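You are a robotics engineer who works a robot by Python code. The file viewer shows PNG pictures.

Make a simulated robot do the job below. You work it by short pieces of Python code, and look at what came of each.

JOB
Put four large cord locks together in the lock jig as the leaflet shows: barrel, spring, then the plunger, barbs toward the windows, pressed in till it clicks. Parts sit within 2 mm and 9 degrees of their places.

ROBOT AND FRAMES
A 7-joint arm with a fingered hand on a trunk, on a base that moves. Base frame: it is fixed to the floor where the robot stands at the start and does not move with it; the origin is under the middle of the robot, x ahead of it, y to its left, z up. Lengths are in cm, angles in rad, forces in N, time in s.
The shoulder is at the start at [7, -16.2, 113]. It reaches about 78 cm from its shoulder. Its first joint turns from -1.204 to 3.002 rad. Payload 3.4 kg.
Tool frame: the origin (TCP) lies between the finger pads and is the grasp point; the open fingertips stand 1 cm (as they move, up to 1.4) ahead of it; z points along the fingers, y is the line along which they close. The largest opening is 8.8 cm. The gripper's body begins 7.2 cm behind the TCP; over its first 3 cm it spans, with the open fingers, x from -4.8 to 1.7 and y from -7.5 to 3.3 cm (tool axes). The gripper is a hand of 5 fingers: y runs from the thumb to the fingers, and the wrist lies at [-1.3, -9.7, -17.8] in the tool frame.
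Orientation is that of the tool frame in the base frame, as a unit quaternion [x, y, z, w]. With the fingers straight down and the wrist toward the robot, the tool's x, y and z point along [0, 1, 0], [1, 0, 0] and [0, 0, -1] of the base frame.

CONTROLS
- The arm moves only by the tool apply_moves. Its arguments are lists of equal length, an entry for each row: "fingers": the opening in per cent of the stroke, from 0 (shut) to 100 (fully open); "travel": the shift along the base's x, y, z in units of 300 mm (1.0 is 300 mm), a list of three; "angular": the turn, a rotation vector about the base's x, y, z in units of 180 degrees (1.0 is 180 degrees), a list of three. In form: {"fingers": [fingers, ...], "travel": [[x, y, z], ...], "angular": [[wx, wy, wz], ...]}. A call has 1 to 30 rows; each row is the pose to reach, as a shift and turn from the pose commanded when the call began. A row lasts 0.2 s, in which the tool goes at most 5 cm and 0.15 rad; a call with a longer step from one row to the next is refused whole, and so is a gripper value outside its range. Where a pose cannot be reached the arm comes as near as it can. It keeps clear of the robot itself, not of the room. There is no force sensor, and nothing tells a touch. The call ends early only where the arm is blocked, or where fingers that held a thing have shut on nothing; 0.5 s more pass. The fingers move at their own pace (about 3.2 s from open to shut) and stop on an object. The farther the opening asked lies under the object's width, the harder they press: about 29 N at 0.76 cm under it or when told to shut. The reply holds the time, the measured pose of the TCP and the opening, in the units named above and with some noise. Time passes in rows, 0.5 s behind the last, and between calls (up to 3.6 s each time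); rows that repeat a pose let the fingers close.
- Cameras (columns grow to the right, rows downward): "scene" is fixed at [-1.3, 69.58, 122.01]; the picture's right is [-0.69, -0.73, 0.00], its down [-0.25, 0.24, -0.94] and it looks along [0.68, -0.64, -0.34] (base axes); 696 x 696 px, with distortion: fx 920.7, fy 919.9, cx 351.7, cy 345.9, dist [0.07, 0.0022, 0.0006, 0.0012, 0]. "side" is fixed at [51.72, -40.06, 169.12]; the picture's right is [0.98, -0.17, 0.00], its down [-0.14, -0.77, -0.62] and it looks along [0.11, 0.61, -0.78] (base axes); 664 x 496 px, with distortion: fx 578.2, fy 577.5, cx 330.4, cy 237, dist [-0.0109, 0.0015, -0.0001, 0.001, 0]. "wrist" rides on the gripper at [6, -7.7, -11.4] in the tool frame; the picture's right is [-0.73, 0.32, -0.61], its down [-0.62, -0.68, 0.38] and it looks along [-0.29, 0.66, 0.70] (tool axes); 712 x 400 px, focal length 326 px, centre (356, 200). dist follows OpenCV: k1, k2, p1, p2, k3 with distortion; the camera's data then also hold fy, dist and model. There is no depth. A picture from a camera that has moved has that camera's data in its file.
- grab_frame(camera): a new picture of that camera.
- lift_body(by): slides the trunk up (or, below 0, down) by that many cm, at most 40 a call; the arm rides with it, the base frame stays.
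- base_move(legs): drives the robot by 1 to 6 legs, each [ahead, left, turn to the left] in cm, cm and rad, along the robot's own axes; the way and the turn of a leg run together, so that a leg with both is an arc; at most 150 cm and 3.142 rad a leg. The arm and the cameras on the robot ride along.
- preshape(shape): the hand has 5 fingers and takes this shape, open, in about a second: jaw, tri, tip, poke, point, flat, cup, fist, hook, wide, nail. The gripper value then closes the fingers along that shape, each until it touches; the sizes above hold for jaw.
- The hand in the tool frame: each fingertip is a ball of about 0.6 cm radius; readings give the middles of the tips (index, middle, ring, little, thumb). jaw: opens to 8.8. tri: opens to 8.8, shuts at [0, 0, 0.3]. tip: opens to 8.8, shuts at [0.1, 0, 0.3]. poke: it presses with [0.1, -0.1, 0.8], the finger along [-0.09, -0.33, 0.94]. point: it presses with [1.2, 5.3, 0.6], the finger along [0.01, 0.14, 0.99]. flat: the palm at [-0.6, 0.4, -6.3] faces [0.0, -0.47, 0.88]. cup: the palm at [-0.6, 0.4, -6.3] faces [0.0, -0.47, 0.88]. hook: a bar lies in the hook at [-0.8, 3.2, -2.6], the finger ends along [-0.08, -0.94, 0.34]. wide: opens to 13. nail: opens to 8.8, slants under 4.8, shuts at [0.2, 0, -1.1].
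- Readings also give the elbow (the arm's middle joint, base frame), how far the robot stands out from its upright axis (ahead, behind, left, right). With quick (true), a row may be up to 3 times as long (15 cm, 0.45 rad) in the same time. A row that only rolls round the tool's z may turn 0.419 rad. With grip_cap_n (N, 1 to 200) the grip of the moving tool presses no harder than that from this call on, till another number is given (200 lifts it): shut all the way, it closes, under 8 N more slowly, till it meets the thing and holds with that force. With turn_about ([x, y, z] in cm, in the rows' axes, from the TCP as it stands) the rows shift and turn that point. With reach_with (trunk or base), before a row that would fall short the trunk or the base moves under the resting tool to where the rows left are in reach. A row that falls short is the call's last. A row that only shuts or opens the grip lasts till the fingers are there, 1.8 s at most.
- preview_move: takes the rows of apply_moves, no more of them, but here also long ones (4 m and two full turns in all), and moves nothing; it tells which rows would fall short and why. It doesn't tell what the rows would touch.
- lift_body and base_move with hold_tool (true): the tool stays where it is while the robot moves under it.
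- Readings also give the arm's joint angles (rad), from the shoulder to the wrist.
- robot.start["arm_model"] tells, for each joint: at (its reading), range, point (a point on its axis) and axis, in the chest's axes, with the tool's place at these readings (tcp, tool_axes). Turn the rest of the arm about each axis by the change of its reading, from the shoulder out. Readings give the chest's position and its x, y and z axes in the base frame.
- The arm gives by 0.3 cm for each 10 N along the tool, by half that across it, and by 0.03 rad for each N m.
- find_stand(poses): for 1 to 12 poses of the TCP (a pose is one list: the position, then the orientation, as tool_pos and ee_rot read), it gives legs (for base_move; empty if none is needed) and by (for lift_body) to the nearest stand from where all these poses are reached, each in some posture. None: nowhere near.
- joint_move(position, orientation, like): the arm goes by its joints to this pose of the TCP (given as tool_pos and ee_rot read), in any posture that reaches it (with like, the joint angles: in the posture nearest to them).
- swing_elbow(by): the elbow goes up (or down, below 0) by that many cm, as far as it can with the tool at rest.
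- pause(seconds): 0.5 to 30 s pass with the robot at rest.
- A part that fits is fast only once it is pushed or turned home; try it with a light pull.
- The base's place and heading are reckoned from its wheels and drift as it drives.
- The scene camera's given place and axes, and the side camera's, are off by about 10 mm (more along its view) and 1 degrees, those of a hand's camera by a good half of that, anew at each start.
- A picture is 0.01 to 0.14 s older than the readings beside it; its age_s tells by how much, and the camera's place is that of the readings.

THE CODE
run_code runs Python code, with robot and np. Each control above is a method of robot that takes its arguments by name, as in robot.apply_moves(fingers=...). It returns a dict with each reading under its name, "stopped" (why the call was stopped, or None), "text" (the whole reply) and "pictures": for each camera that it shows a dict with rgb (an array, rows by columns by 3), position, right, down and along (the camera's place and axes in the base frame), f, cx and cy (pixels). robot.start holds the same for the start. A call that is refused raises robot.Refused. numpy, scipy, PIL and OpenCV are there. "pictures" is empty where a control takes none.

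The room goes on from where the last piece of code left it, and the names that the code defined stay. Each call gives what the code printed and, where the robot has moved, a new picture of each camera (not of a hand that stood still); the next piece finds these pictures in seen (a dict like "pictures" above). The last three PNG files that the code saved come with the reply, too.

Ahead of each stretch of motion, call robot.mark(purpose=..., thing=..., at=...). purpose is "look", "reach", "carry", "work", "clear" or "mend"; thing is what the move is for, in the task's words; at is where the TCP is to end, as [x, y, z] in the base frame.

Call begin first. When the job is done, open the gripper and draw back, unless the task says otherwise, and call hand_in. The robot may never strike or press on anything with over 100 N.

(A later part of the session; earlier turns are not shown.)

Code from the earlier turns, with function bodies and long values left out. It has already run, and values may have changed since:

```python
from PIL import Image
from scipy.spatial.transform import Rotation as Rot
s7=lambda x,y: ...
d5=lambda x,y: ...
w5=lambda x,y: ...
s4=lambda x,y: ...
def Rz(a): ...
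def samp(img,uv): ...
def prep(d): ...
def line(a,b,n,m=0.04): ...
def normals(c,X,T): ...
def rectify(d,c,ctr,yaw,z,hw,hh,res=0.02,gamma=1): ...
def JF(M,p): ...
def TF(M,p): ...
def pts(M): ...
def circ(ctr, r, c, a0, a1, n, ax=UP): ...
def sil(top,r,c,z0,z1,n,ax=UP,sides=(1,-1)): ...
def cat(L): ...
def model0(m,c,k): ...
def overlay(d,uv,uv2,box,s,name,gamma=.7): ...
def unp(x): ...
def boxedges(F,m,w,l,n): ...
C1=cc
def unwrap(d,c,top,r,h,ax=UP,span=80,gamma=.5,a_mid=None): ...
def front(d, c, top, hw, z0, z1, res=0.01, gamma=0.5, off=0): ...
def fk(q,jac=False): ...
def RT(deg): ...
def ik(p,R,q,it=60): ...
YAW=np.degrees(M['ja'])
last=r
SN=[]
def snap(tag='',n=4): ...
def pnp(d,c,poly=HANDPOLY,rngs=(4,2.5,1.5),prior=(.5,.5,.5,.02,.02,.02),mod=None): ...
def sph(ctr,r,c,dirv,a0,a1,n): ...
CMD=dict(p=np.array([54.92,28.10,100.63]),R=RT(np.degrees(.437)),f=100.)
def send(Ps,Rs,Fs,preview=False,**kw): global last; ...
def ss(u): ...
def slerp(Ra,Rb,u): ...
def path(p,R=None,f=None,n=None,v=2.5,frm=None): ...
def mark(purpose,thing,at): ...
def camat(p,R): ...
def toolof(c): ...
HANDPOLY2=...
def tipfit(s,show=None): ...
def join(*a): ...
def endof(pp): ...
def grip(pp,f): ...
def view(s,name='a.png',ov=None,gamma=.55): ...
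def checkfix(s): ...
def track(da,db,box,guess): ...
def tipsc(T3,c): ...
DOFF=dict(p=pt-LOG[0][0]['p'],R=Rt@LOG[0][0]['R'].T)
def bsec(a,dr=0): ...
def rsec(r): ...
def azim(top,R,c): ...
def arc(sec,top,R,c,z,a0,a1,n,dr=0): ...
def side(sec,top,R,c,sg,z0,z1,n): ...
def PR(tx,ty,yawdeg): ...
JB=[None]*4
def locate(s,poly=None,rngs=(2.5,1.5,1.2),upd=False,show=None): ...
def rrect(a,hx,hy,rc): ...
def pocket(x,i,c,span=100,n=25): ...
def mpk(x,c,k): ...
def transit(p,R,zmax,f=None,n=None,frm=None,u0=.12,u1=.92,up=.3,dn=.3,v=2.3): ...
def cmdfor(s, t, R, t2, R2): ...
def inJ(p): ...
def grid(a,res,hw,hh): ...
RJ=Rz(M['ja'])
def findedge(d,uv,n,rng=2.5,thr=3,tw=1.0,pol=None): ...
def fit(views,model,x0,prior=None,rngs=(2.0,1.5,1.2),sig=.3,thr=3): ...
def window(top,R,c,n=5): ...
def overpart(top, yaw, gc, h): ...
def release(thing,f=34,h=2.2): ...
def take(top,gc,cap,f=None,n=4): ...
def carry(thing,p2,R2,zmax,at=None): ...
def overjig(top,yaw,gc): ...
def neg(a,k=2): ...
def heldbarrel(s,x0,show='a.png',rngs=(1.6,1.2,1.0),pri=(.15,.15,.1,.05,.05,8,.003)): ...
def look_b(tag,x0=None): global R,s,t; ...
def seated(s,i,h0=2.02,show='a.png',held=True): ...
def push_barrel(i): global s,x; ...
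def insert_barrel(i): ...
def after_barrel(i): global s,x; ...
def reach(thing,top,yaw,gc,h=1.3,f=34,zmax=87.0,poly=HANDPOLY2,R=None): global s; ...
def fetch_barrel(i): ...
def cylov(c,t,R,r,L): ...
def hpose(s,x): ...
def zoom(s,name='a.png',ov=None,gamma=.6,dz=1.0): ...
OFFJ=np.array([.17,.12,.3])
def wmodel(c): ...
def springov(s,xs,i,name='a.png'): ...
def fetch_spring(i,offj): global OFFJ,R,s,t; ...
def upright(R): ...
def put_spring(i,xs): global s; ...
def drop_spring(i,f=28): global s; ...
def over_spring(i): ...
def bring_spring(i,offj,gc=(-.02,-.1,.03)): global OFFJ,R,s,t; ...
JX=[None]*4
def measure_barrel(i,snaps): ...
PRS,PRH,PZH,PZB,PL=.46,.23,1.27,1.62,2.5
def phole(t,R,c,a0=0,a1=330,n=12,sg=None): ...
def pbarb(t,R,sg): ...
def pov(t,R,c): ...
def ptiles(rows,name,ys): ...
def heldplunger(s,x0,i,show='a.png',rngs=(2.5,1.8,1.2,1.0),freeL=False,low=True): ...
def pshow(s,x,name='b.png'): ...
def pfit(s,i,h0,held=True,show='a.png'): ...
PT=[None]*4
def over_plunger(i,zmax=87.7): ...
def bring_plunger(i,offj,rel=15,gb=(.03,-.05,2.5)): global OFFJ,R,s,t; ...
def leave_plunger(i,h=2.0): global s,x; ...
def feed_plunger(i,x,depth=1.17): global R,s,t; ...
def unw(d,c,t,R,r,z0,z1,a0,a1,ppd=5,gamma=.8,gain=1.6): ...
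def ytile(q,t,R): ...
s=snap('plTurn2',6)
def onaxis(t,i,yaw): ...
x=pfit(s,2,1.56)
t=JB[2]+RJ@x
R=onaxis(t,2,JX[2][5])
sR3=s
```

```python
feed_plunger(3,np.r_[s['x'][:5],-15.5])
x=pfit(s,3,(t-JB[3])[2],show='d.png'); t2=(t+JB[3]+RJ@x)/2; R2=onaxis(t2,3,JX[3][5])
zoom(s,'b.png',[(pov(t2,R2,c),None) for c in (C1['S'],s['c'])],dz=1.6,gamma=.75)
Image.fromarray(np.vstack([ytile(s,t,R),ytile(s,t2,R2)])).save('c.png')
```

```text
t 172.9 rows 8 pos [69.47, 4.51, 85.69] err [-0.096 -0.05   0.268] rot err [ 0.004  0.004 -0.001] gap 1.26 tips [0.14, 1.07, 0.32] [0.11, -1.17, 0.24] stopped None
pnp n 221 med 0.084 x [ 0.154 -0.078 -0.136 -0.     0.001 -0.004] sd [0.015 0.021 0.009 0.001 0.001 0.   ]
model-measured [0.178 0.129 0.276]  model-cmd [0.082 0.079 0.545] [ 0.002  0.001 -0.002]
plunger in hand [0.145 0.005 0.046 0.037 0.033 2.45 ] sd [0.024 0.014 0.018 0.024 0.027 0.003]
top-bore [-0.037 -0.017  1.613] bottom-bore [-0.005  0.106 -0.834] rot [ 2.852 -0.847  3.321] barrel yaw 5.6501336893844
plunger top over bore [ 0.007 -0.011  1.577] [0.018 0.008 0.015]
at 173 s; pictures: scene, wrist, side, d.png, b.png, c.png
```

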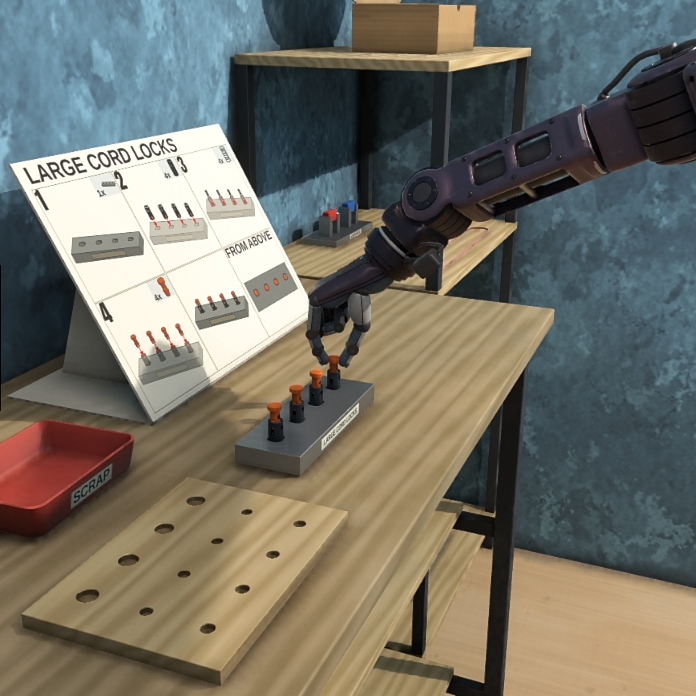

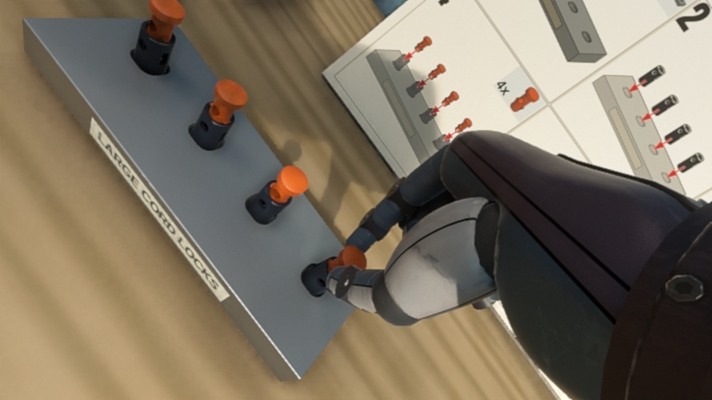

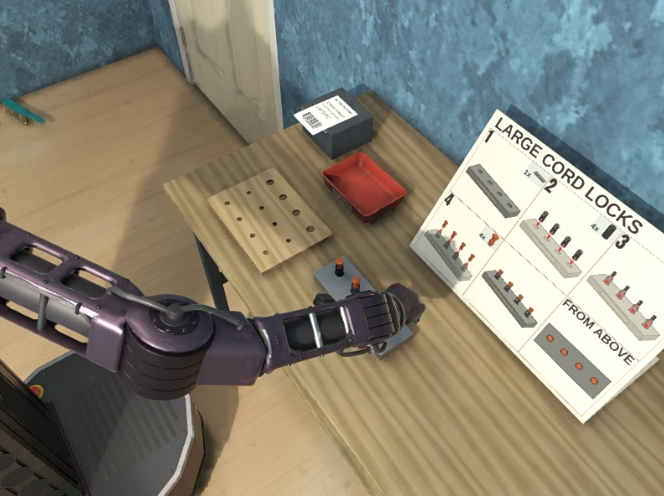

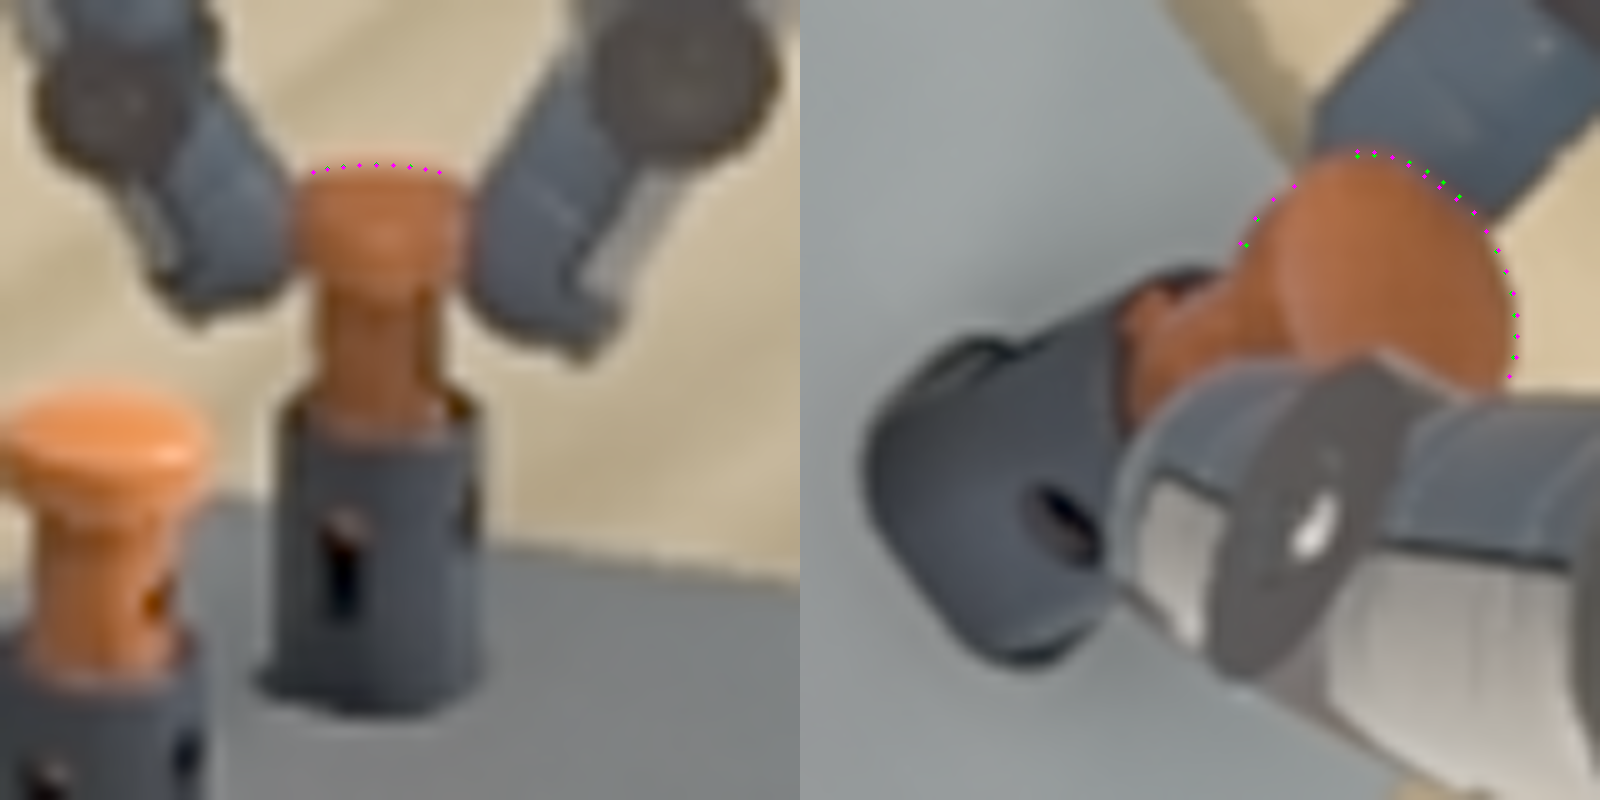

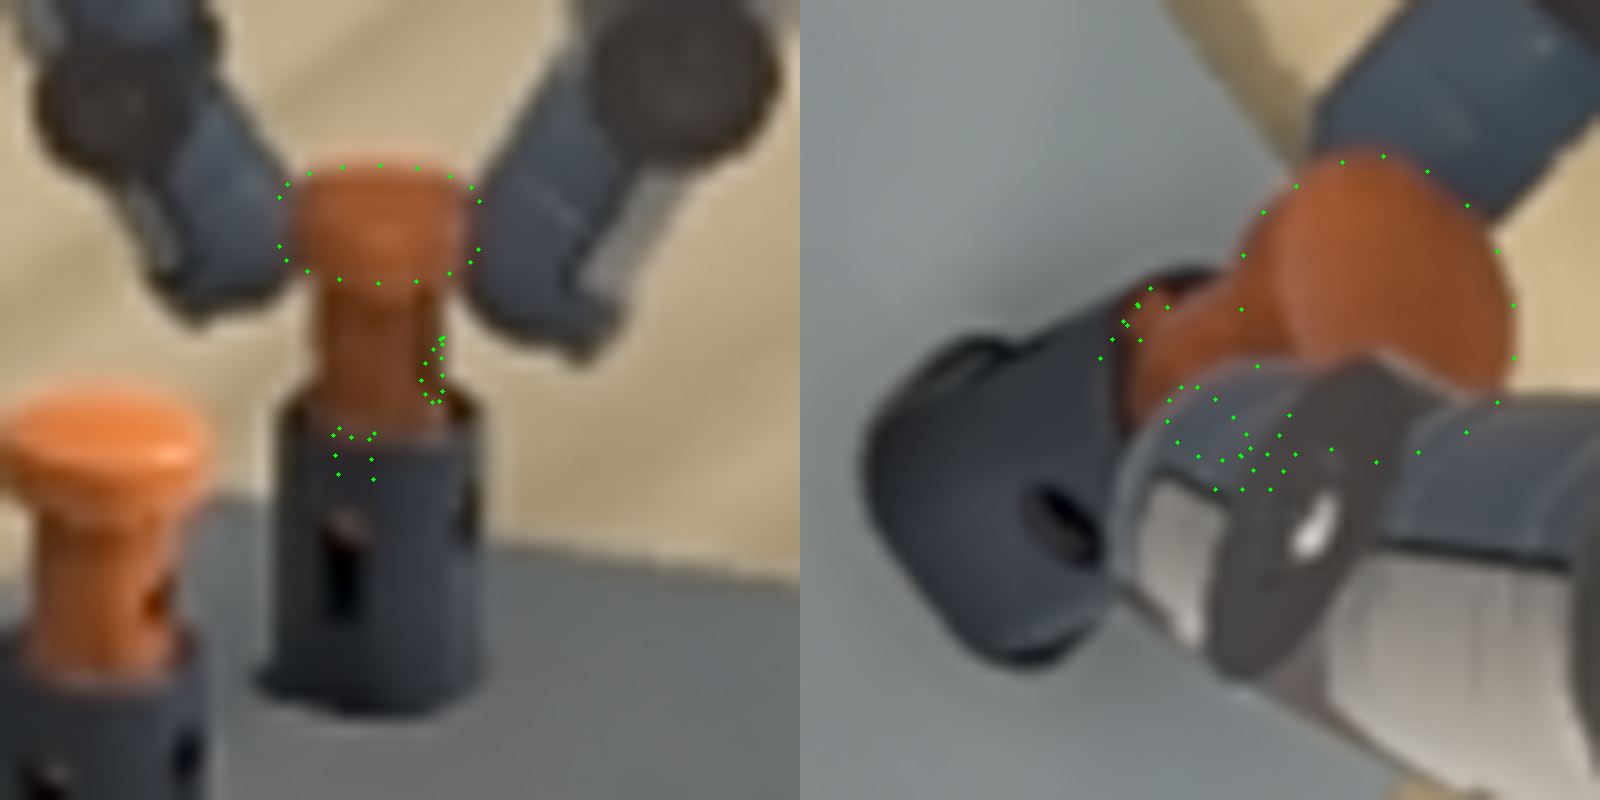

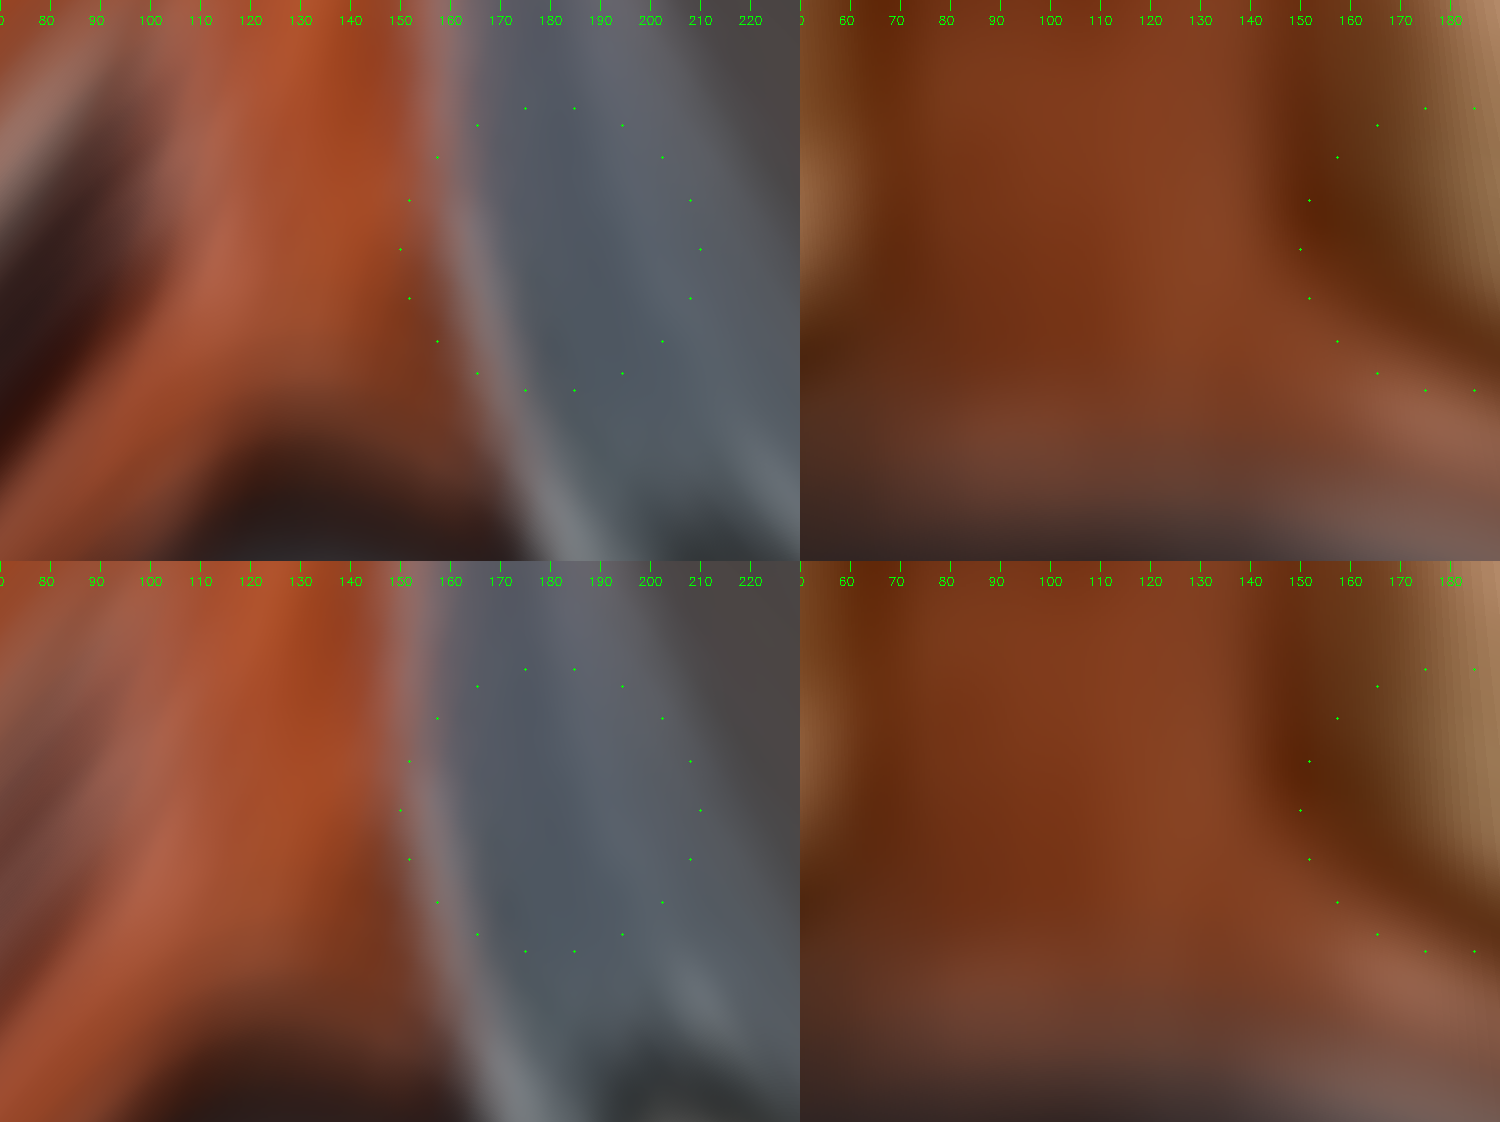

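```python
FD=np.array([-.09,-.33,.94]); FD/=np.linalg.norm(FD); PK=np.array([.1,-.1,.8])
def RP(yaw,frac=.9):
    R=RT(yaw); d=R@FD; ax=np.cross(d,[0,0,-1.]); ang=np.arcsin(np.linalg.norm(ax)); return Rot.from_rotvec(ax/np.linalg.norm(ax)*ang*frac).as_matrix()@R
print(np.degrees(Rot.from_matrix(CMD['R']@RT(YAW).T).as_rotvec()), last['joint angles'])
for yw in (YAW+18,YAW+10,YAW):
    Rp=RP(yw)
    Ps=[JB[i]+[0,0,h]-OFFJ-Rp@PK for i in (3,2,1,0) for h in (3,0)]
    print(yw,send(Ps,[Rp]*8,[36]*8,preview=True)['text'])
print([ (j['range']) for j in robot.start['arm_model']['joints']] if 'joints' in robot.start['arm_model'] else robot.start['arm_model'])
```

```text
[ 2.15  -2.829 18.882] [1.216, 1.079, -1.689, 1.019, 2.194, -0.511, -0.777]
42.538584704019186 every row is in reach
fingertips at the last pose, as now bent (base frame): [[64.4, 18.4, 85.0], [63.2, 15.7, 89.6], [63.9, 14.4, 89.9], [64.4, 13.5, 90.2], [62.8, 17.0, 84.5]]
34.538584704019186 every row is in reach
fingertips at the last pose, as now bent (base frame): [[64.4, 18.3, 85.0], [62.9, 15.8, 89.6], [63.4, 14.4, 89.9], [63.8, 13.4, 90.2], [62.7, 17.1, 84.5]]
24.538584704019183 every row is in reach
fingertips at the last pose, as now bent (base frame): [[64.5, 18.2, 85.0], [62.6, 15.9, 89.6], [62.8, 14.5, 89.9], [63.0, 13.4, 90.2], [62.6, 17.3, 84.5]]
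{'at': [1.6427, 0.86097, -1.46695, 1.97117, 1.09554, -1.41162, 1.12853], 'range': [[-1.15192, 2.96706], [-0.40143, 2.56563], [-2.56563, 2.56563], [0.03491, 2.51327], [-2.86234, 2.86234], [-1.41372, 1.41372], [-3.00197, 3.00197]], 'point': [[6.91, -9.32, 0.02], [6.91, -15.98, 0.03], [12.93, -23.0, 0.48], [29.11, -37.55, 1.99], [35.26, -31.37, 3.34], [42.94, -15.52, 5.57], [46.25, -15.53, 1.18]], 'axis': [[0.0, -1.0, 0.0017], [0.0727, -0.0017, -0.9973], [0.65, -0.7583, 0.0487], [-0.1508, -0.0659, 0.9864], [0.4326, 0.8928, 0.1258], [0.7214, -0.4264, 0.5457], [0.6025, -0.0019, -0.7981]], 'slides': [False, False, False, False, False, False, False], 'tcp': [52.64, -14.3, -12.21], 'tool_axes': [[-0.0002, 1.0, -0.0026], [1.0, 0.0002, 0.0009], [0.0009, -0.0026, -1.0]]}
at 173 s; pictures: scene, wrist, side
```

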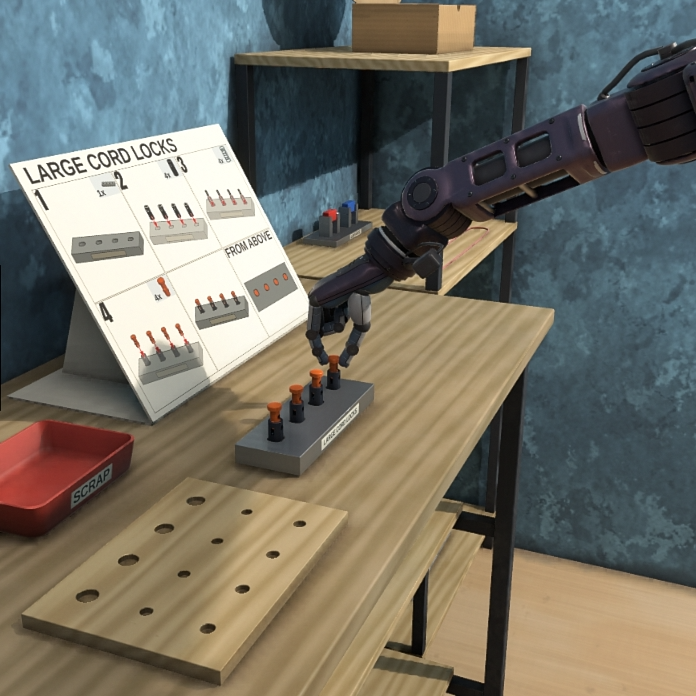

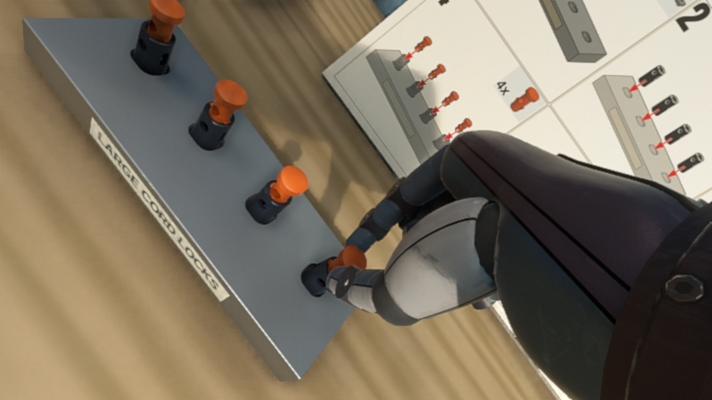

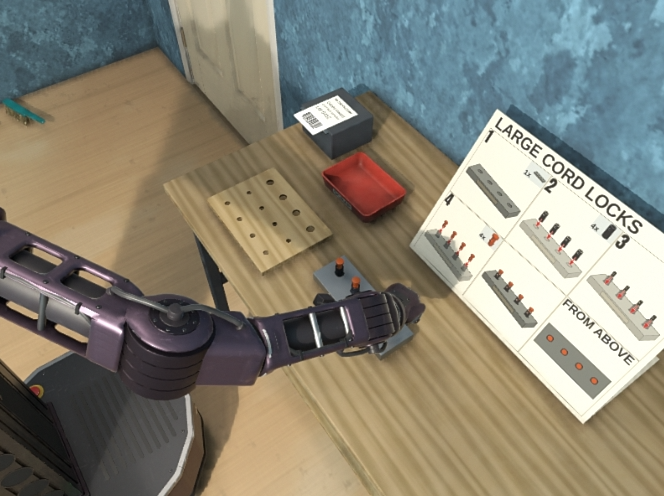

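```python
Rp=RP(YAW+16); p0=CMD['p'].copy(); Rs0=CMD['R']
p2=JB[3]+[0,0,1.62+1.5]-OFFJ-Rp@PK
pp=([p0,p0+[0,0,.6],p0+[0,0,1.5]],[Rs0,Rs0,slerp(Rs0,Rp,.08)],[36]*3)
for u,w in((.55,.35),(.85,.68),(1,.92),(1,1)): pp[0].append(p0+[0,0,1.5]+(p2-p0-[0,0,1.5])*u); pp[1].append(slerp(Rs0,Rp,w)); pp[2].append(36)
print(p0,p2,Rot.from_matrix(Rp@Rs0.T).magnitude())
mark('clear','fourth plunger',p2); send(*pp)
mark('reach','fourth plunger',p2-[0,0,1.5]); last=robot.preshape(shape='poke'); print(last['text'])
DOFF.update(p=OFFJ,R=np.eye(3)); s=snap('poke',6); locate(s,HANDPOLY2,upd=True,rngs=(4,2.5,1.5,1.2),show='b.png'); zoom(s,'a.png',dz=2.3,gamma=.7)
```

```text
[69.566  4.56  85.422] [69.675  4.462 88.001] 0.2585566688635809
t 176.2 rows 7 pos [69.58, 4.69, 88.13] err [-0.095  0.228  0.129] rot err [-0.006  0.002  0.003] gap 3.24 tips [-0.05, 2.21, 0.26] [0.03, -2.3, 0.23] stopped None
t: 177.8
tool_pos: [69.58, 4.7, 88.13]
ee_rot: [0.412, 0.898, 0.151, 0.026]
finger_gap: 0.0
shape: poke
fingertips: [[0.2, 0.26, 0.29], [-0.75, -0.26, -3.45], [-2.11, -0.5, -4.35], [-3.17, -0.74, -4.78], [1.05, 0.1, -3.12]]
joint angles: [0.986, 1.178, -1.386, 1.115, 2.487, -0.414, -1.073]
elbow: [36.91, -12.32, 112.93]
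trunk travel left (down, up): [-68.9, 25.1]
robot x, y, heading: [0.88, 19.35, 0.437]
stands out: [59.6, 26.1, 26.1, 54.2]
chest position: [0.93, 18.83, 120.37]
chest axes: [[0.906, 0.4233, -0.0005], [-0.4233, 0.906, 0.0025], [0.0015, -0.002, 1.0]]
pnp n 271 med 0.12 x [-0.025 -0.115  0.021  0.001 -0.001  0.008] sd [0.015 0.017 0.01  0.001 0.001 0.   ]
model-measured [ 0.223 -0.071  0.246]  model-cmd [0.128 0.167 0.375] [-0.007 -0.004  0.003]
at 178 s; pictures: scene, wrist, side, b.png, a.png
```

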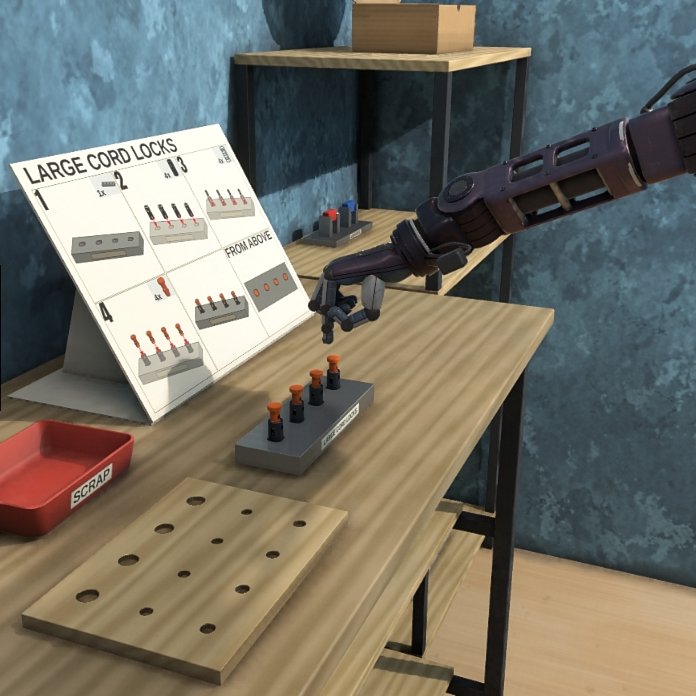

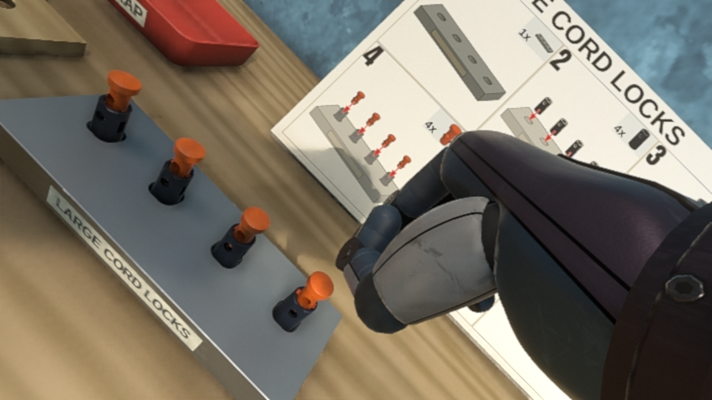

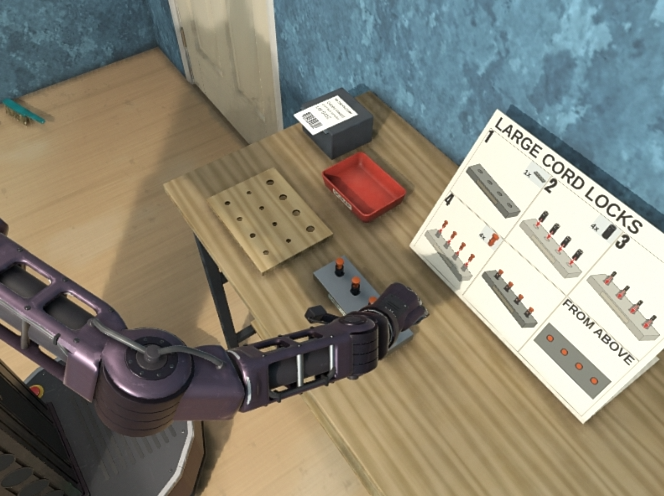

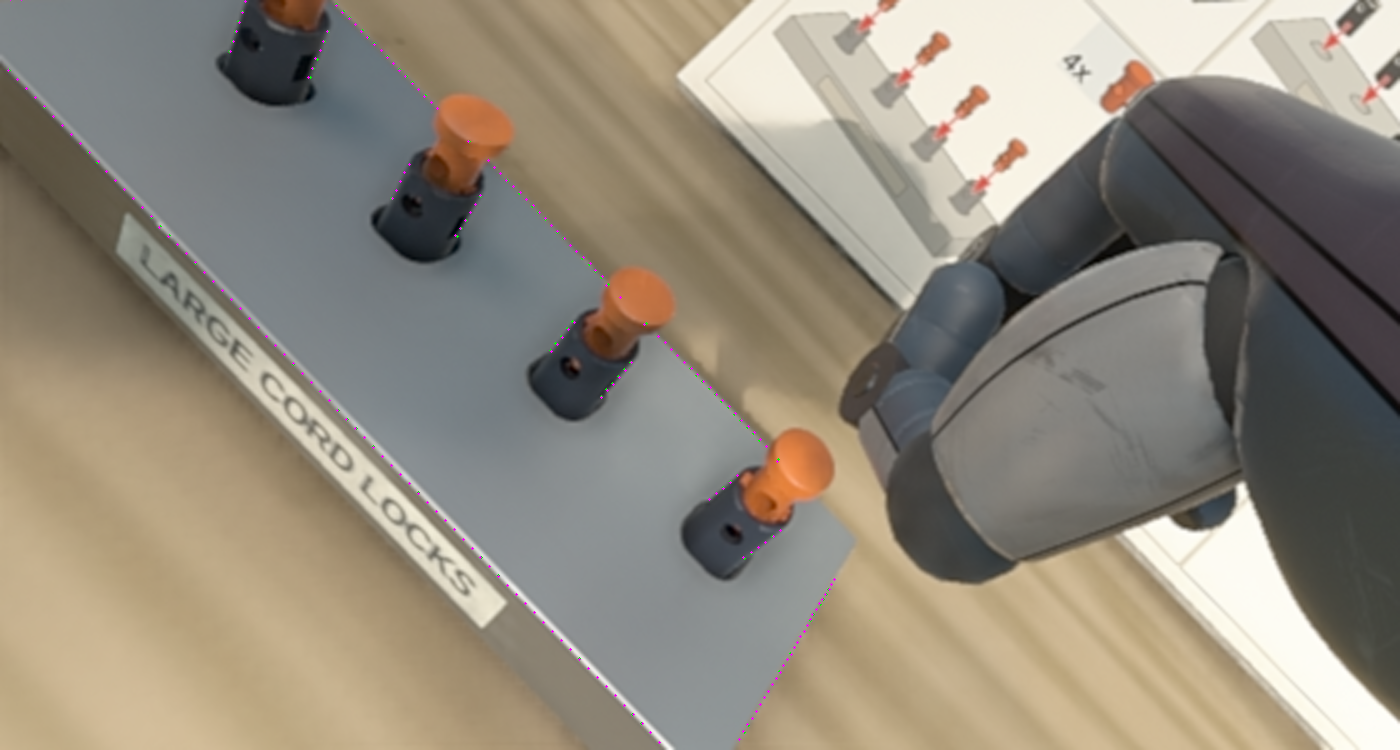

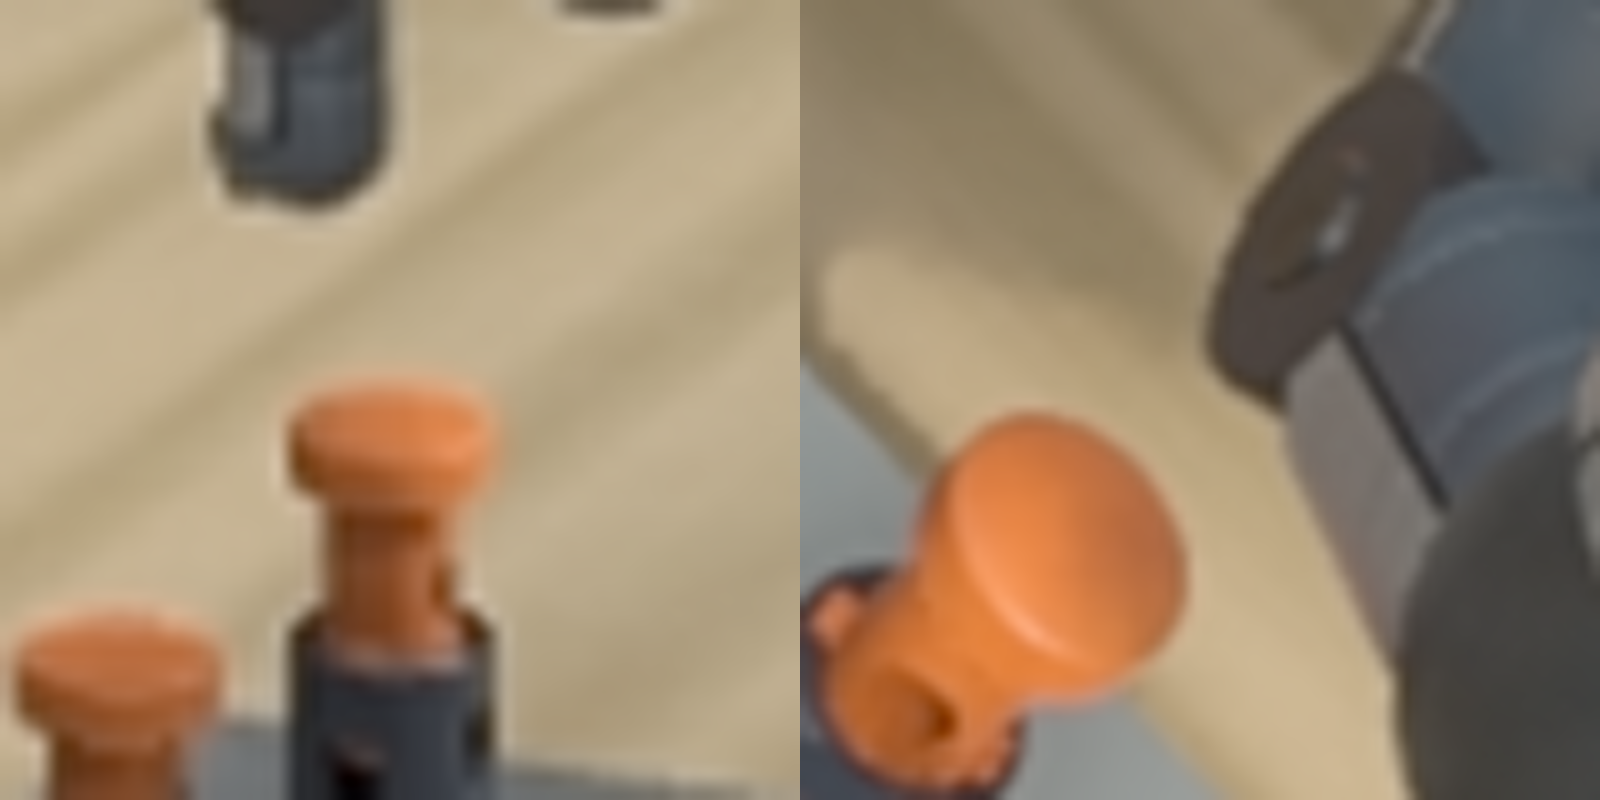

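```python
for q in SN[-14:]:
    if q['tag'].startswith('over') or q['tag'].startswith('plRel'):
        print(q['tag'],q['tips'][0]); tipfit(q)
def pfit2(s,i,h0,rngs=(3,2,1.2),x0=(0,0)):
    def mb(x,c,k):
        t=JB[i]+RJ@x[:3]; R=onaxis(t,i,0)
        if k=='S': return cat([arc(rsec(.68),t,R,c,.02,110,250,11),side(rsec(.7),t,R,c,1,.1,.3,3),side(rsec(.7),t,R,c,-1,.1,.3,3)])
        return cat([arc(rsec(.69),t,R,c,.04,100,260,16),arc(rsec(.69),t,R,c,.4,-90,-60,3),arc(rsec(.69),t,R,c,.4,60,90,3)])
    V=[(s['S'],C1['S'],'S'),(s['W'],s['c'],'W')]
    x,sd,E=fit(V,mb,[*x0,h0],[.1,.1,.5],rngs=rngs,thr=4); print('plunger',i+1,'top over bore',x,sd); return x
T=[]
for i in range(4):
    x=pfit2(s,i,1.6); PT[i]=JB[i]+RJ@x; T.append(unw(s['W'],s['c'],PT[i],onaxis(PT[i],i,JX[i][5]),PRS,.85,1.75,110,250,gamma=1,gain=1.2))
Image.fromarray(np.vstack([np.hstack(T[:2]),np.hstack(T[2:])])).save('c.png')
tipc=s['pt']+s['Rt']@s['tips'][0]; print('tip centre - top',RJ.T@(tipc-PT[3]))
P=sph(tipc,.54,C1['S'],np.array([0,0,-1.]),-90,90,13)[0]
zoom(s,'a.png',[(C1['S'].proj(np.vstack([P,PT[3]])),None),(s['c'].proj(np.vstack([tipc,PT[3]])),None)],dz=1.6,gamma=.7)
```

```text
over second plunger [0.05 2.22 0.31]
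tips [-0.06  -0.     0.028 -0.07   0.044  0.034  0.554  0.707] sd [0.009 0.014 0.015 0.02  0.035 0.016 0.01  0.034]
plRel1 [-0.02  2.22  0.33]
tips [-0.051  0.006  0.028  0.012  0.121 -0.016  0.557  0.644] sd [0.011 0.018 0.019 0.022 0.035 0.02  0.01  0.035]
over third plunger [-0.02  2.22  0.33]
tips [-0.046 -0.011  0.024 -0.011  0.06   0.006  0.552  0.69 ] sd [0.007 0.014 0.013 0.017 0.04  0.02  0.011 0.035]
plRel2 [0.02 2.1  0.32]
tips [-0.107  0.081  0.044 -0.023 -0.078 -0.016  0.552  0.794] sd [0.015 0.024 0.028 0.037 0.051 0.029 0.011 0.055]
over fourth plunger [0.02 2.1  0.32]
tips [-0.03  -0.027 -0.116  0.045  0.073 -0.063  0.548  0.632] sd [0.017 0.029 0.028 0.022 0.043 0.034 0.011 0.033]
plunger 1 top over bore [0.105 0.052 1.607] [0.011 0.012 0.008]
plunger 2 top over bore [0.042 0.06  1.625] [0.012 0.009 0.008]
plunger 3 top over bore [ 0.    -0.063  1.571] [0.014 0.007 0.01 ]
plunger 4 top over bore [0.023 0.057 1.616] [0.02  0.009 0.013]
tip centre - top [0.202 0.104 2.167]
at 178 s; pictures: c.png, a.png
```

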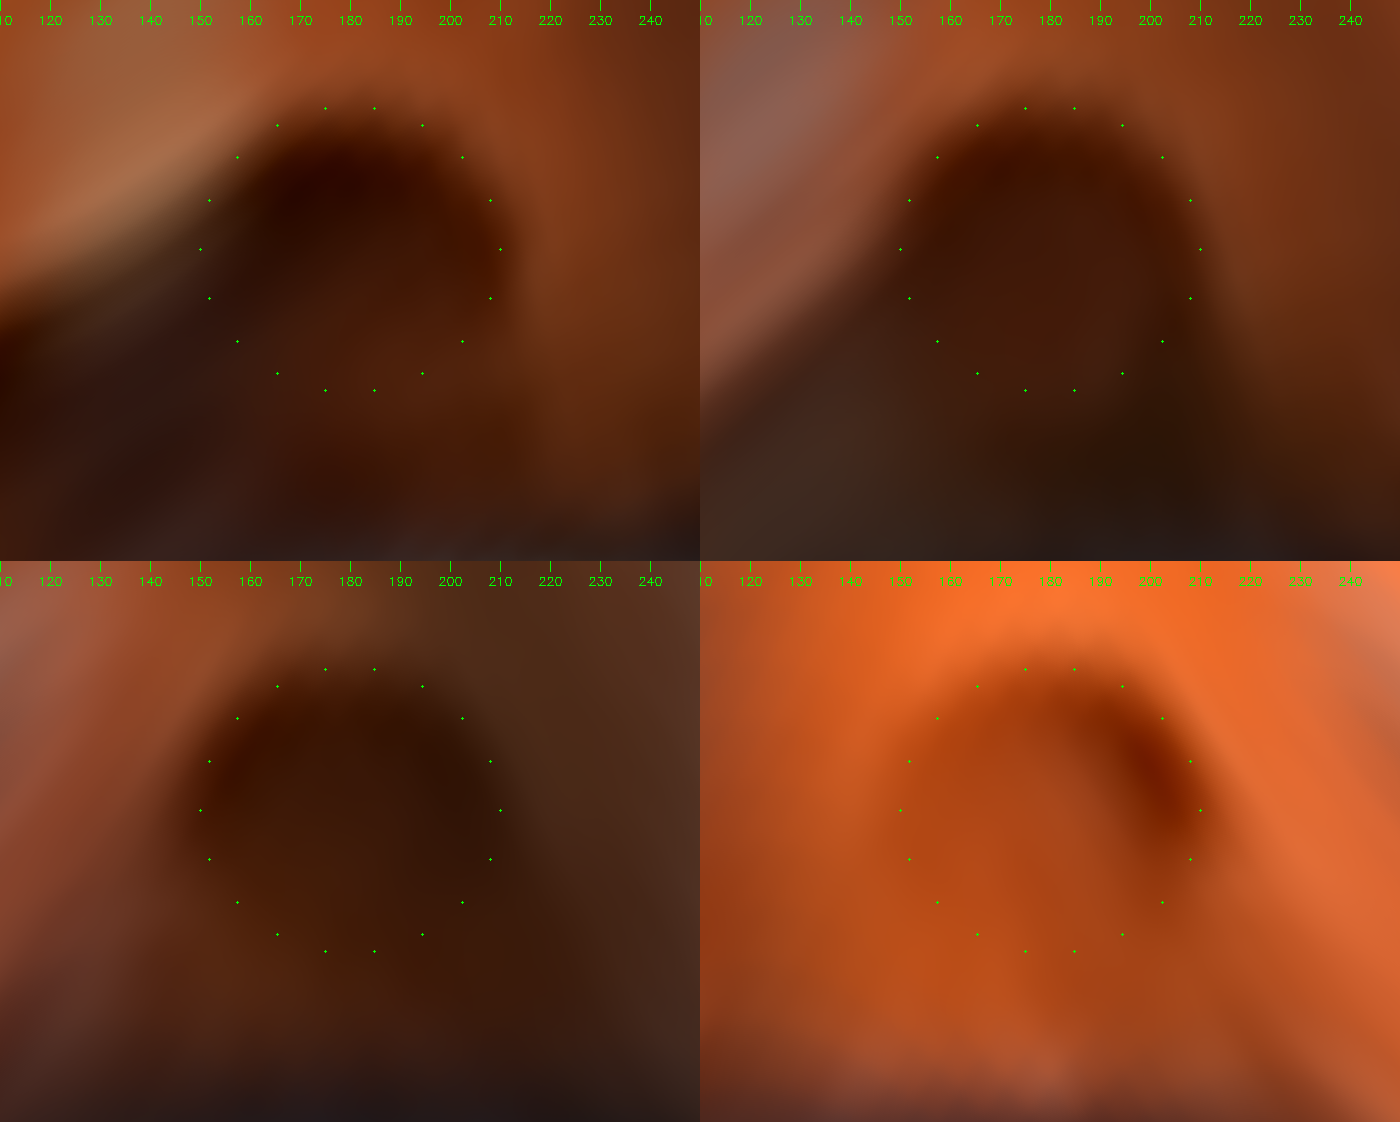

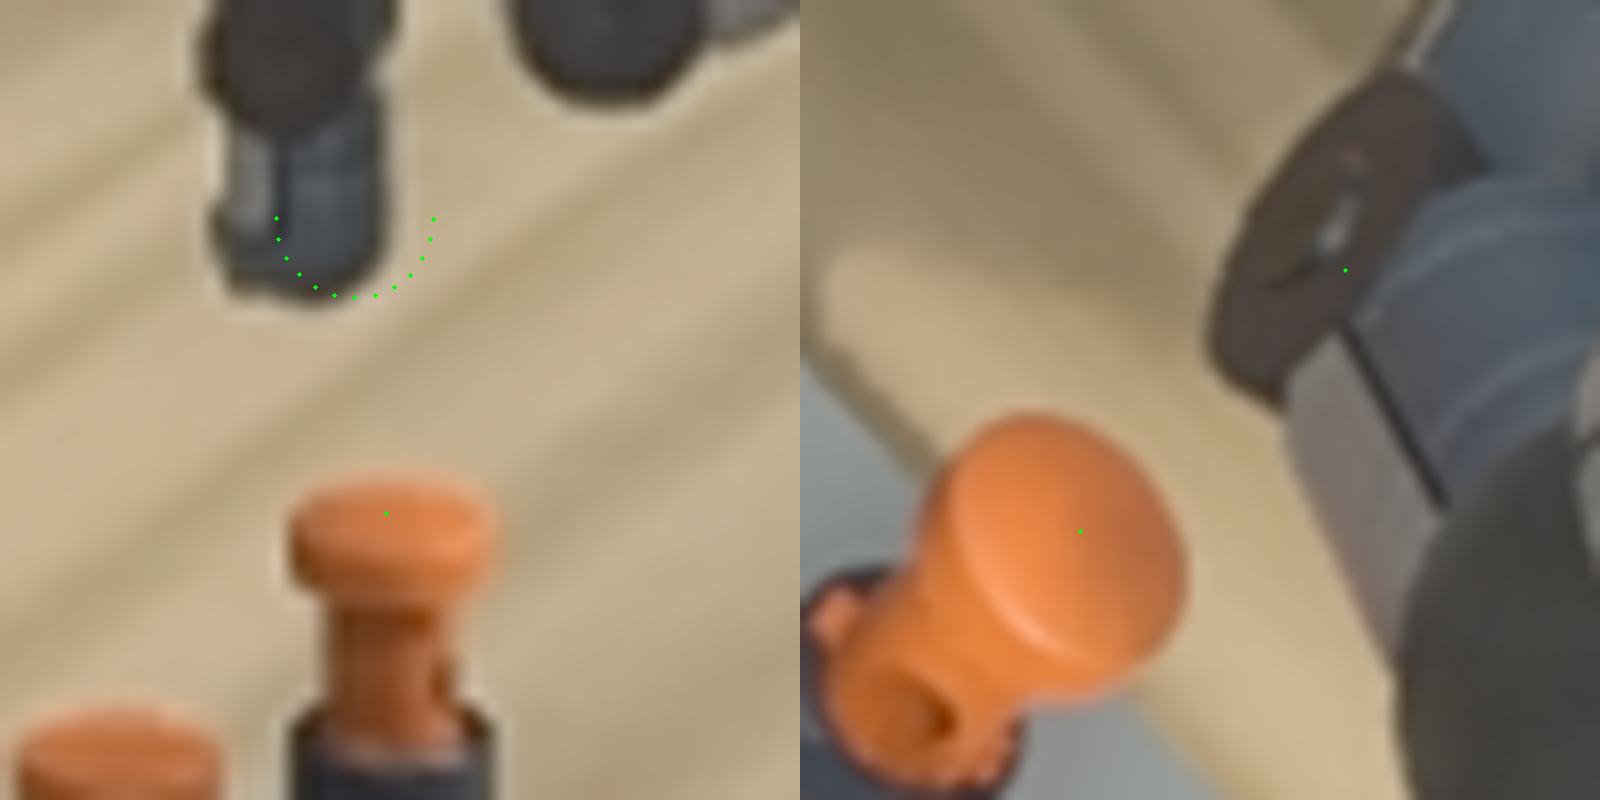

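```python
g=robot.grab_frame(camera='scene'); print(g['text'])
print(send([CMD['p']],[CMD['R']],[100],preview=True)['text'])
print(send([CMD['p']],[CMD['R']],[0],preview=True)['text'])
print(s['p']+np.array(last['fingertips'])@s['R'].T)
F=s['pt']+np.array(last['fingertips'])@s['Rt'].T
P=np.vstack([sph(F[k],r,C1['S'],np.array([0,0,-1.]),-180,180,19)[0] for k,r in((0,.55),(4,.66))])
u=C1['S'].proj(s['pt']).astype(int)
a=overlay(s['S'],C1['S'].proj(P),None,(u[0]-35,u[1]-70,u[0]+65,u[1]+30),8,None,.55)
P=np.vstack([sph(F[k],r,s['c'],np.array([0,0,-1.]),-180,180,19)[0] for k,r in((0,.55),(4,.66))])
b=overlay(s['W'],s['c'].proj(P),None,(310,160,470,320),5,None,.55); Image.fromarray(np.hstack([a,b])).save('a.png')
```

```text
taken
every row is in reach
fingertips at the last pose, as now bent (base frame): [[69.7, 4.9, 87.9], [69.3, 2.8, 91.3], [69.8, 1.5, 91.9], [70.4, 0.5, 92.1], [68.4, 4.5, 91.2]]
every row is in reach
fingertips at the last pose, as now bent (base frame): [[69.7, 4.9, 87.9], [69.3, 2.8, 91.3], [69.8, 1.5, 91.9], [70.4, 0.5, 92.1], [68.4, 4.5, 91.2]]
[[69.688  5.082 87.945]
 [69.293  3.117 91.284]
 [69.86   1.727 91.965]
 [70.309  0.679 92.222]
 [68.427  4.767 91.214]]
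at 178 s; pictures: scene, wrist, side, a.png
```

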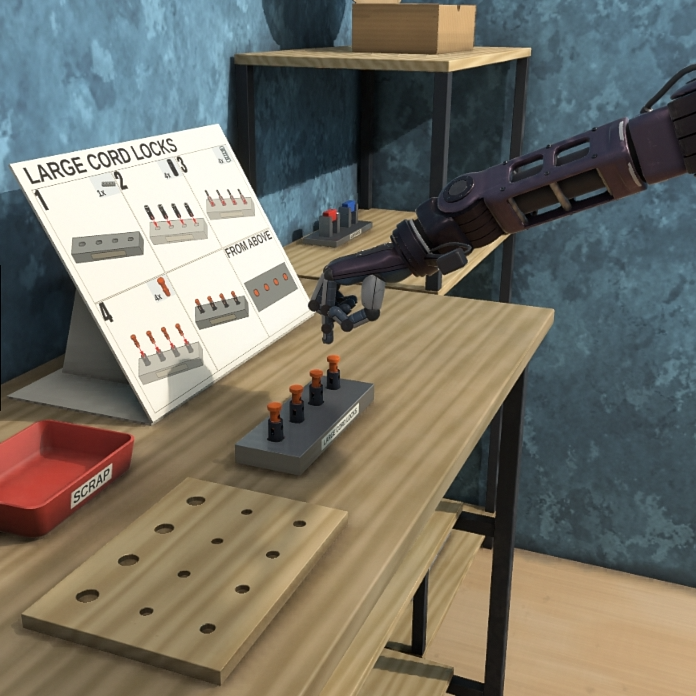

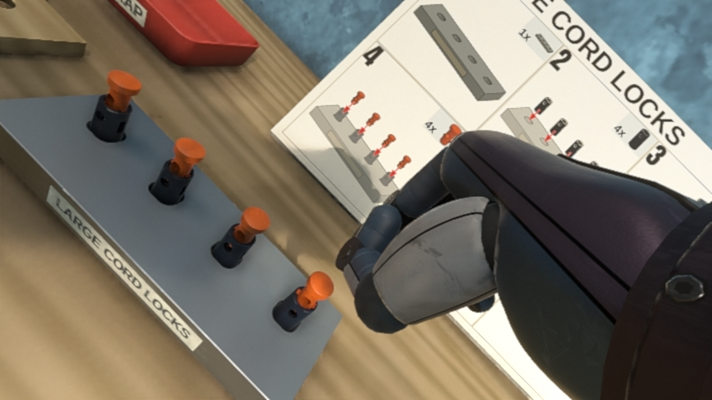

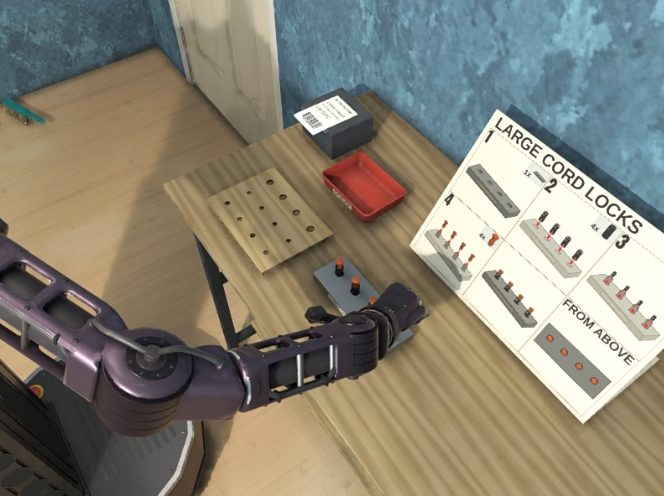

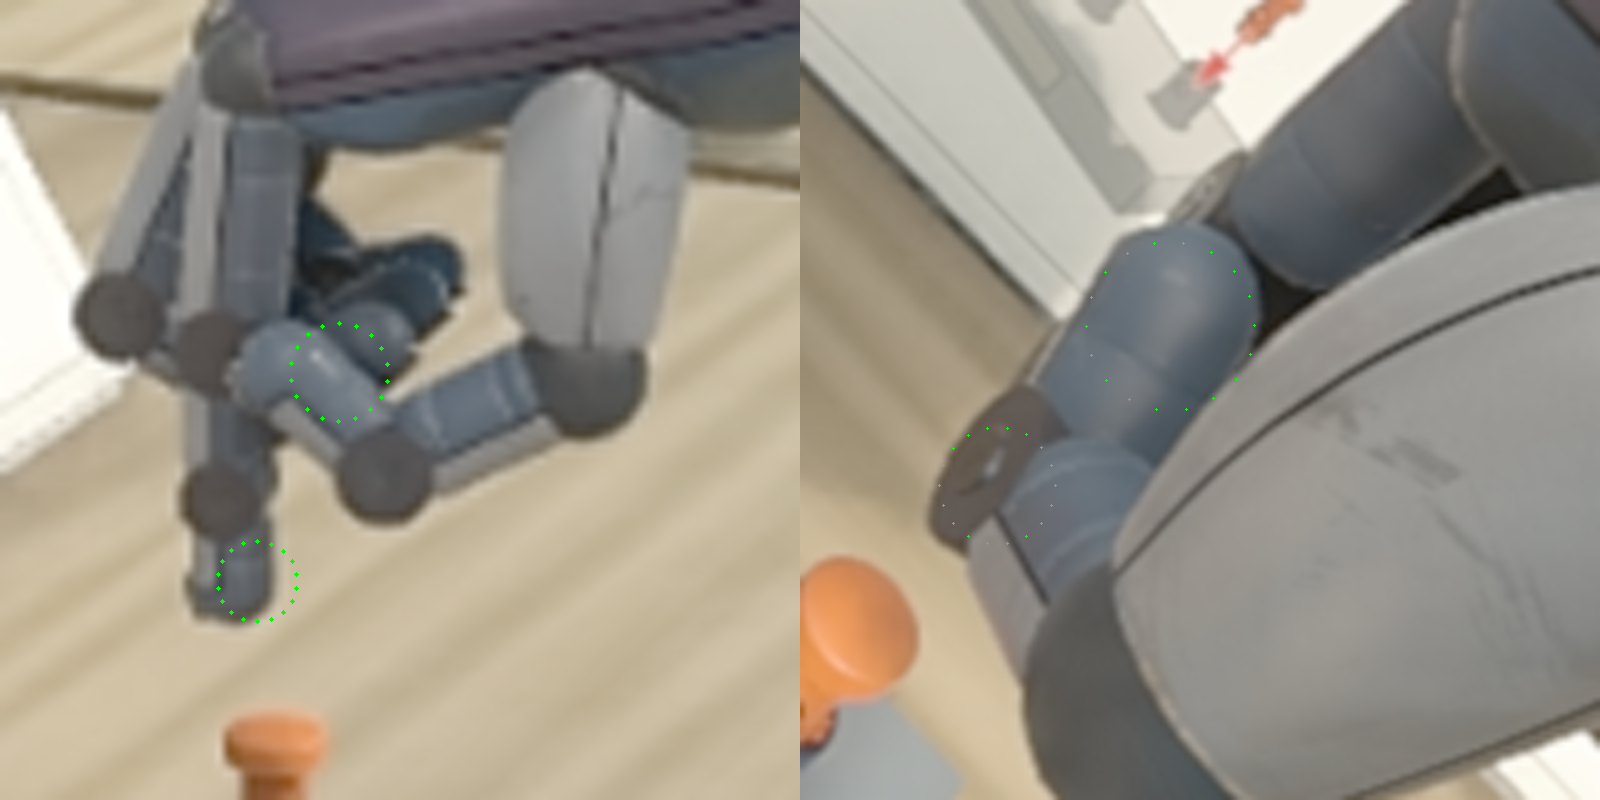

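```python
s2=snap('poke2',6); locate(s2,HANDPOLY2,upd=False)
def handview(s,name='a.png'):
    F=s['pt']+np.array(s['r']['fingertips'])@s['Rt'].T
    P=np.vstack([sph(F[k],r,C1['S'],np.array([0,0,-1.]),-180,180,19)[0] for k,r in((0,.55),(1,.55),(2,.55),(3,.55),(4,.66))])
    u=C1['S'].proj(s['pt']).astype(int)
    a=overlay(s['S'],C1['S'].proj(P),None,(u[0]-35,u[1]-60,u[0]+65,u[1]+40),8,None,.55)
    P=np.vstack([sph(F[k],r,s['c'],np.array([0,0,-1.]),-180,180,19)[0] for k,r in((0,.55),(3,.55),(4,.66))])
    b=overlay(s['W'],s['c'].proj(P),None,(300,160,500,360),4,None,.55); Image.fromarray(np.hstack([a,b])).save(name)
handview(s2)
```

```text
pnp n 271 med 0.12 x [-0.002 -0.002 -0.002  0.    -0.     0.   ] sd [0.015 0.016 0.01  0.001 0.001 0.   ]
model-measured [ 0.221 -0.07   0.248]  model-cmd [0.126 0.168 0.377] [-0.007 -0.004  0.003]
at 178 s; pictures: a.png
```

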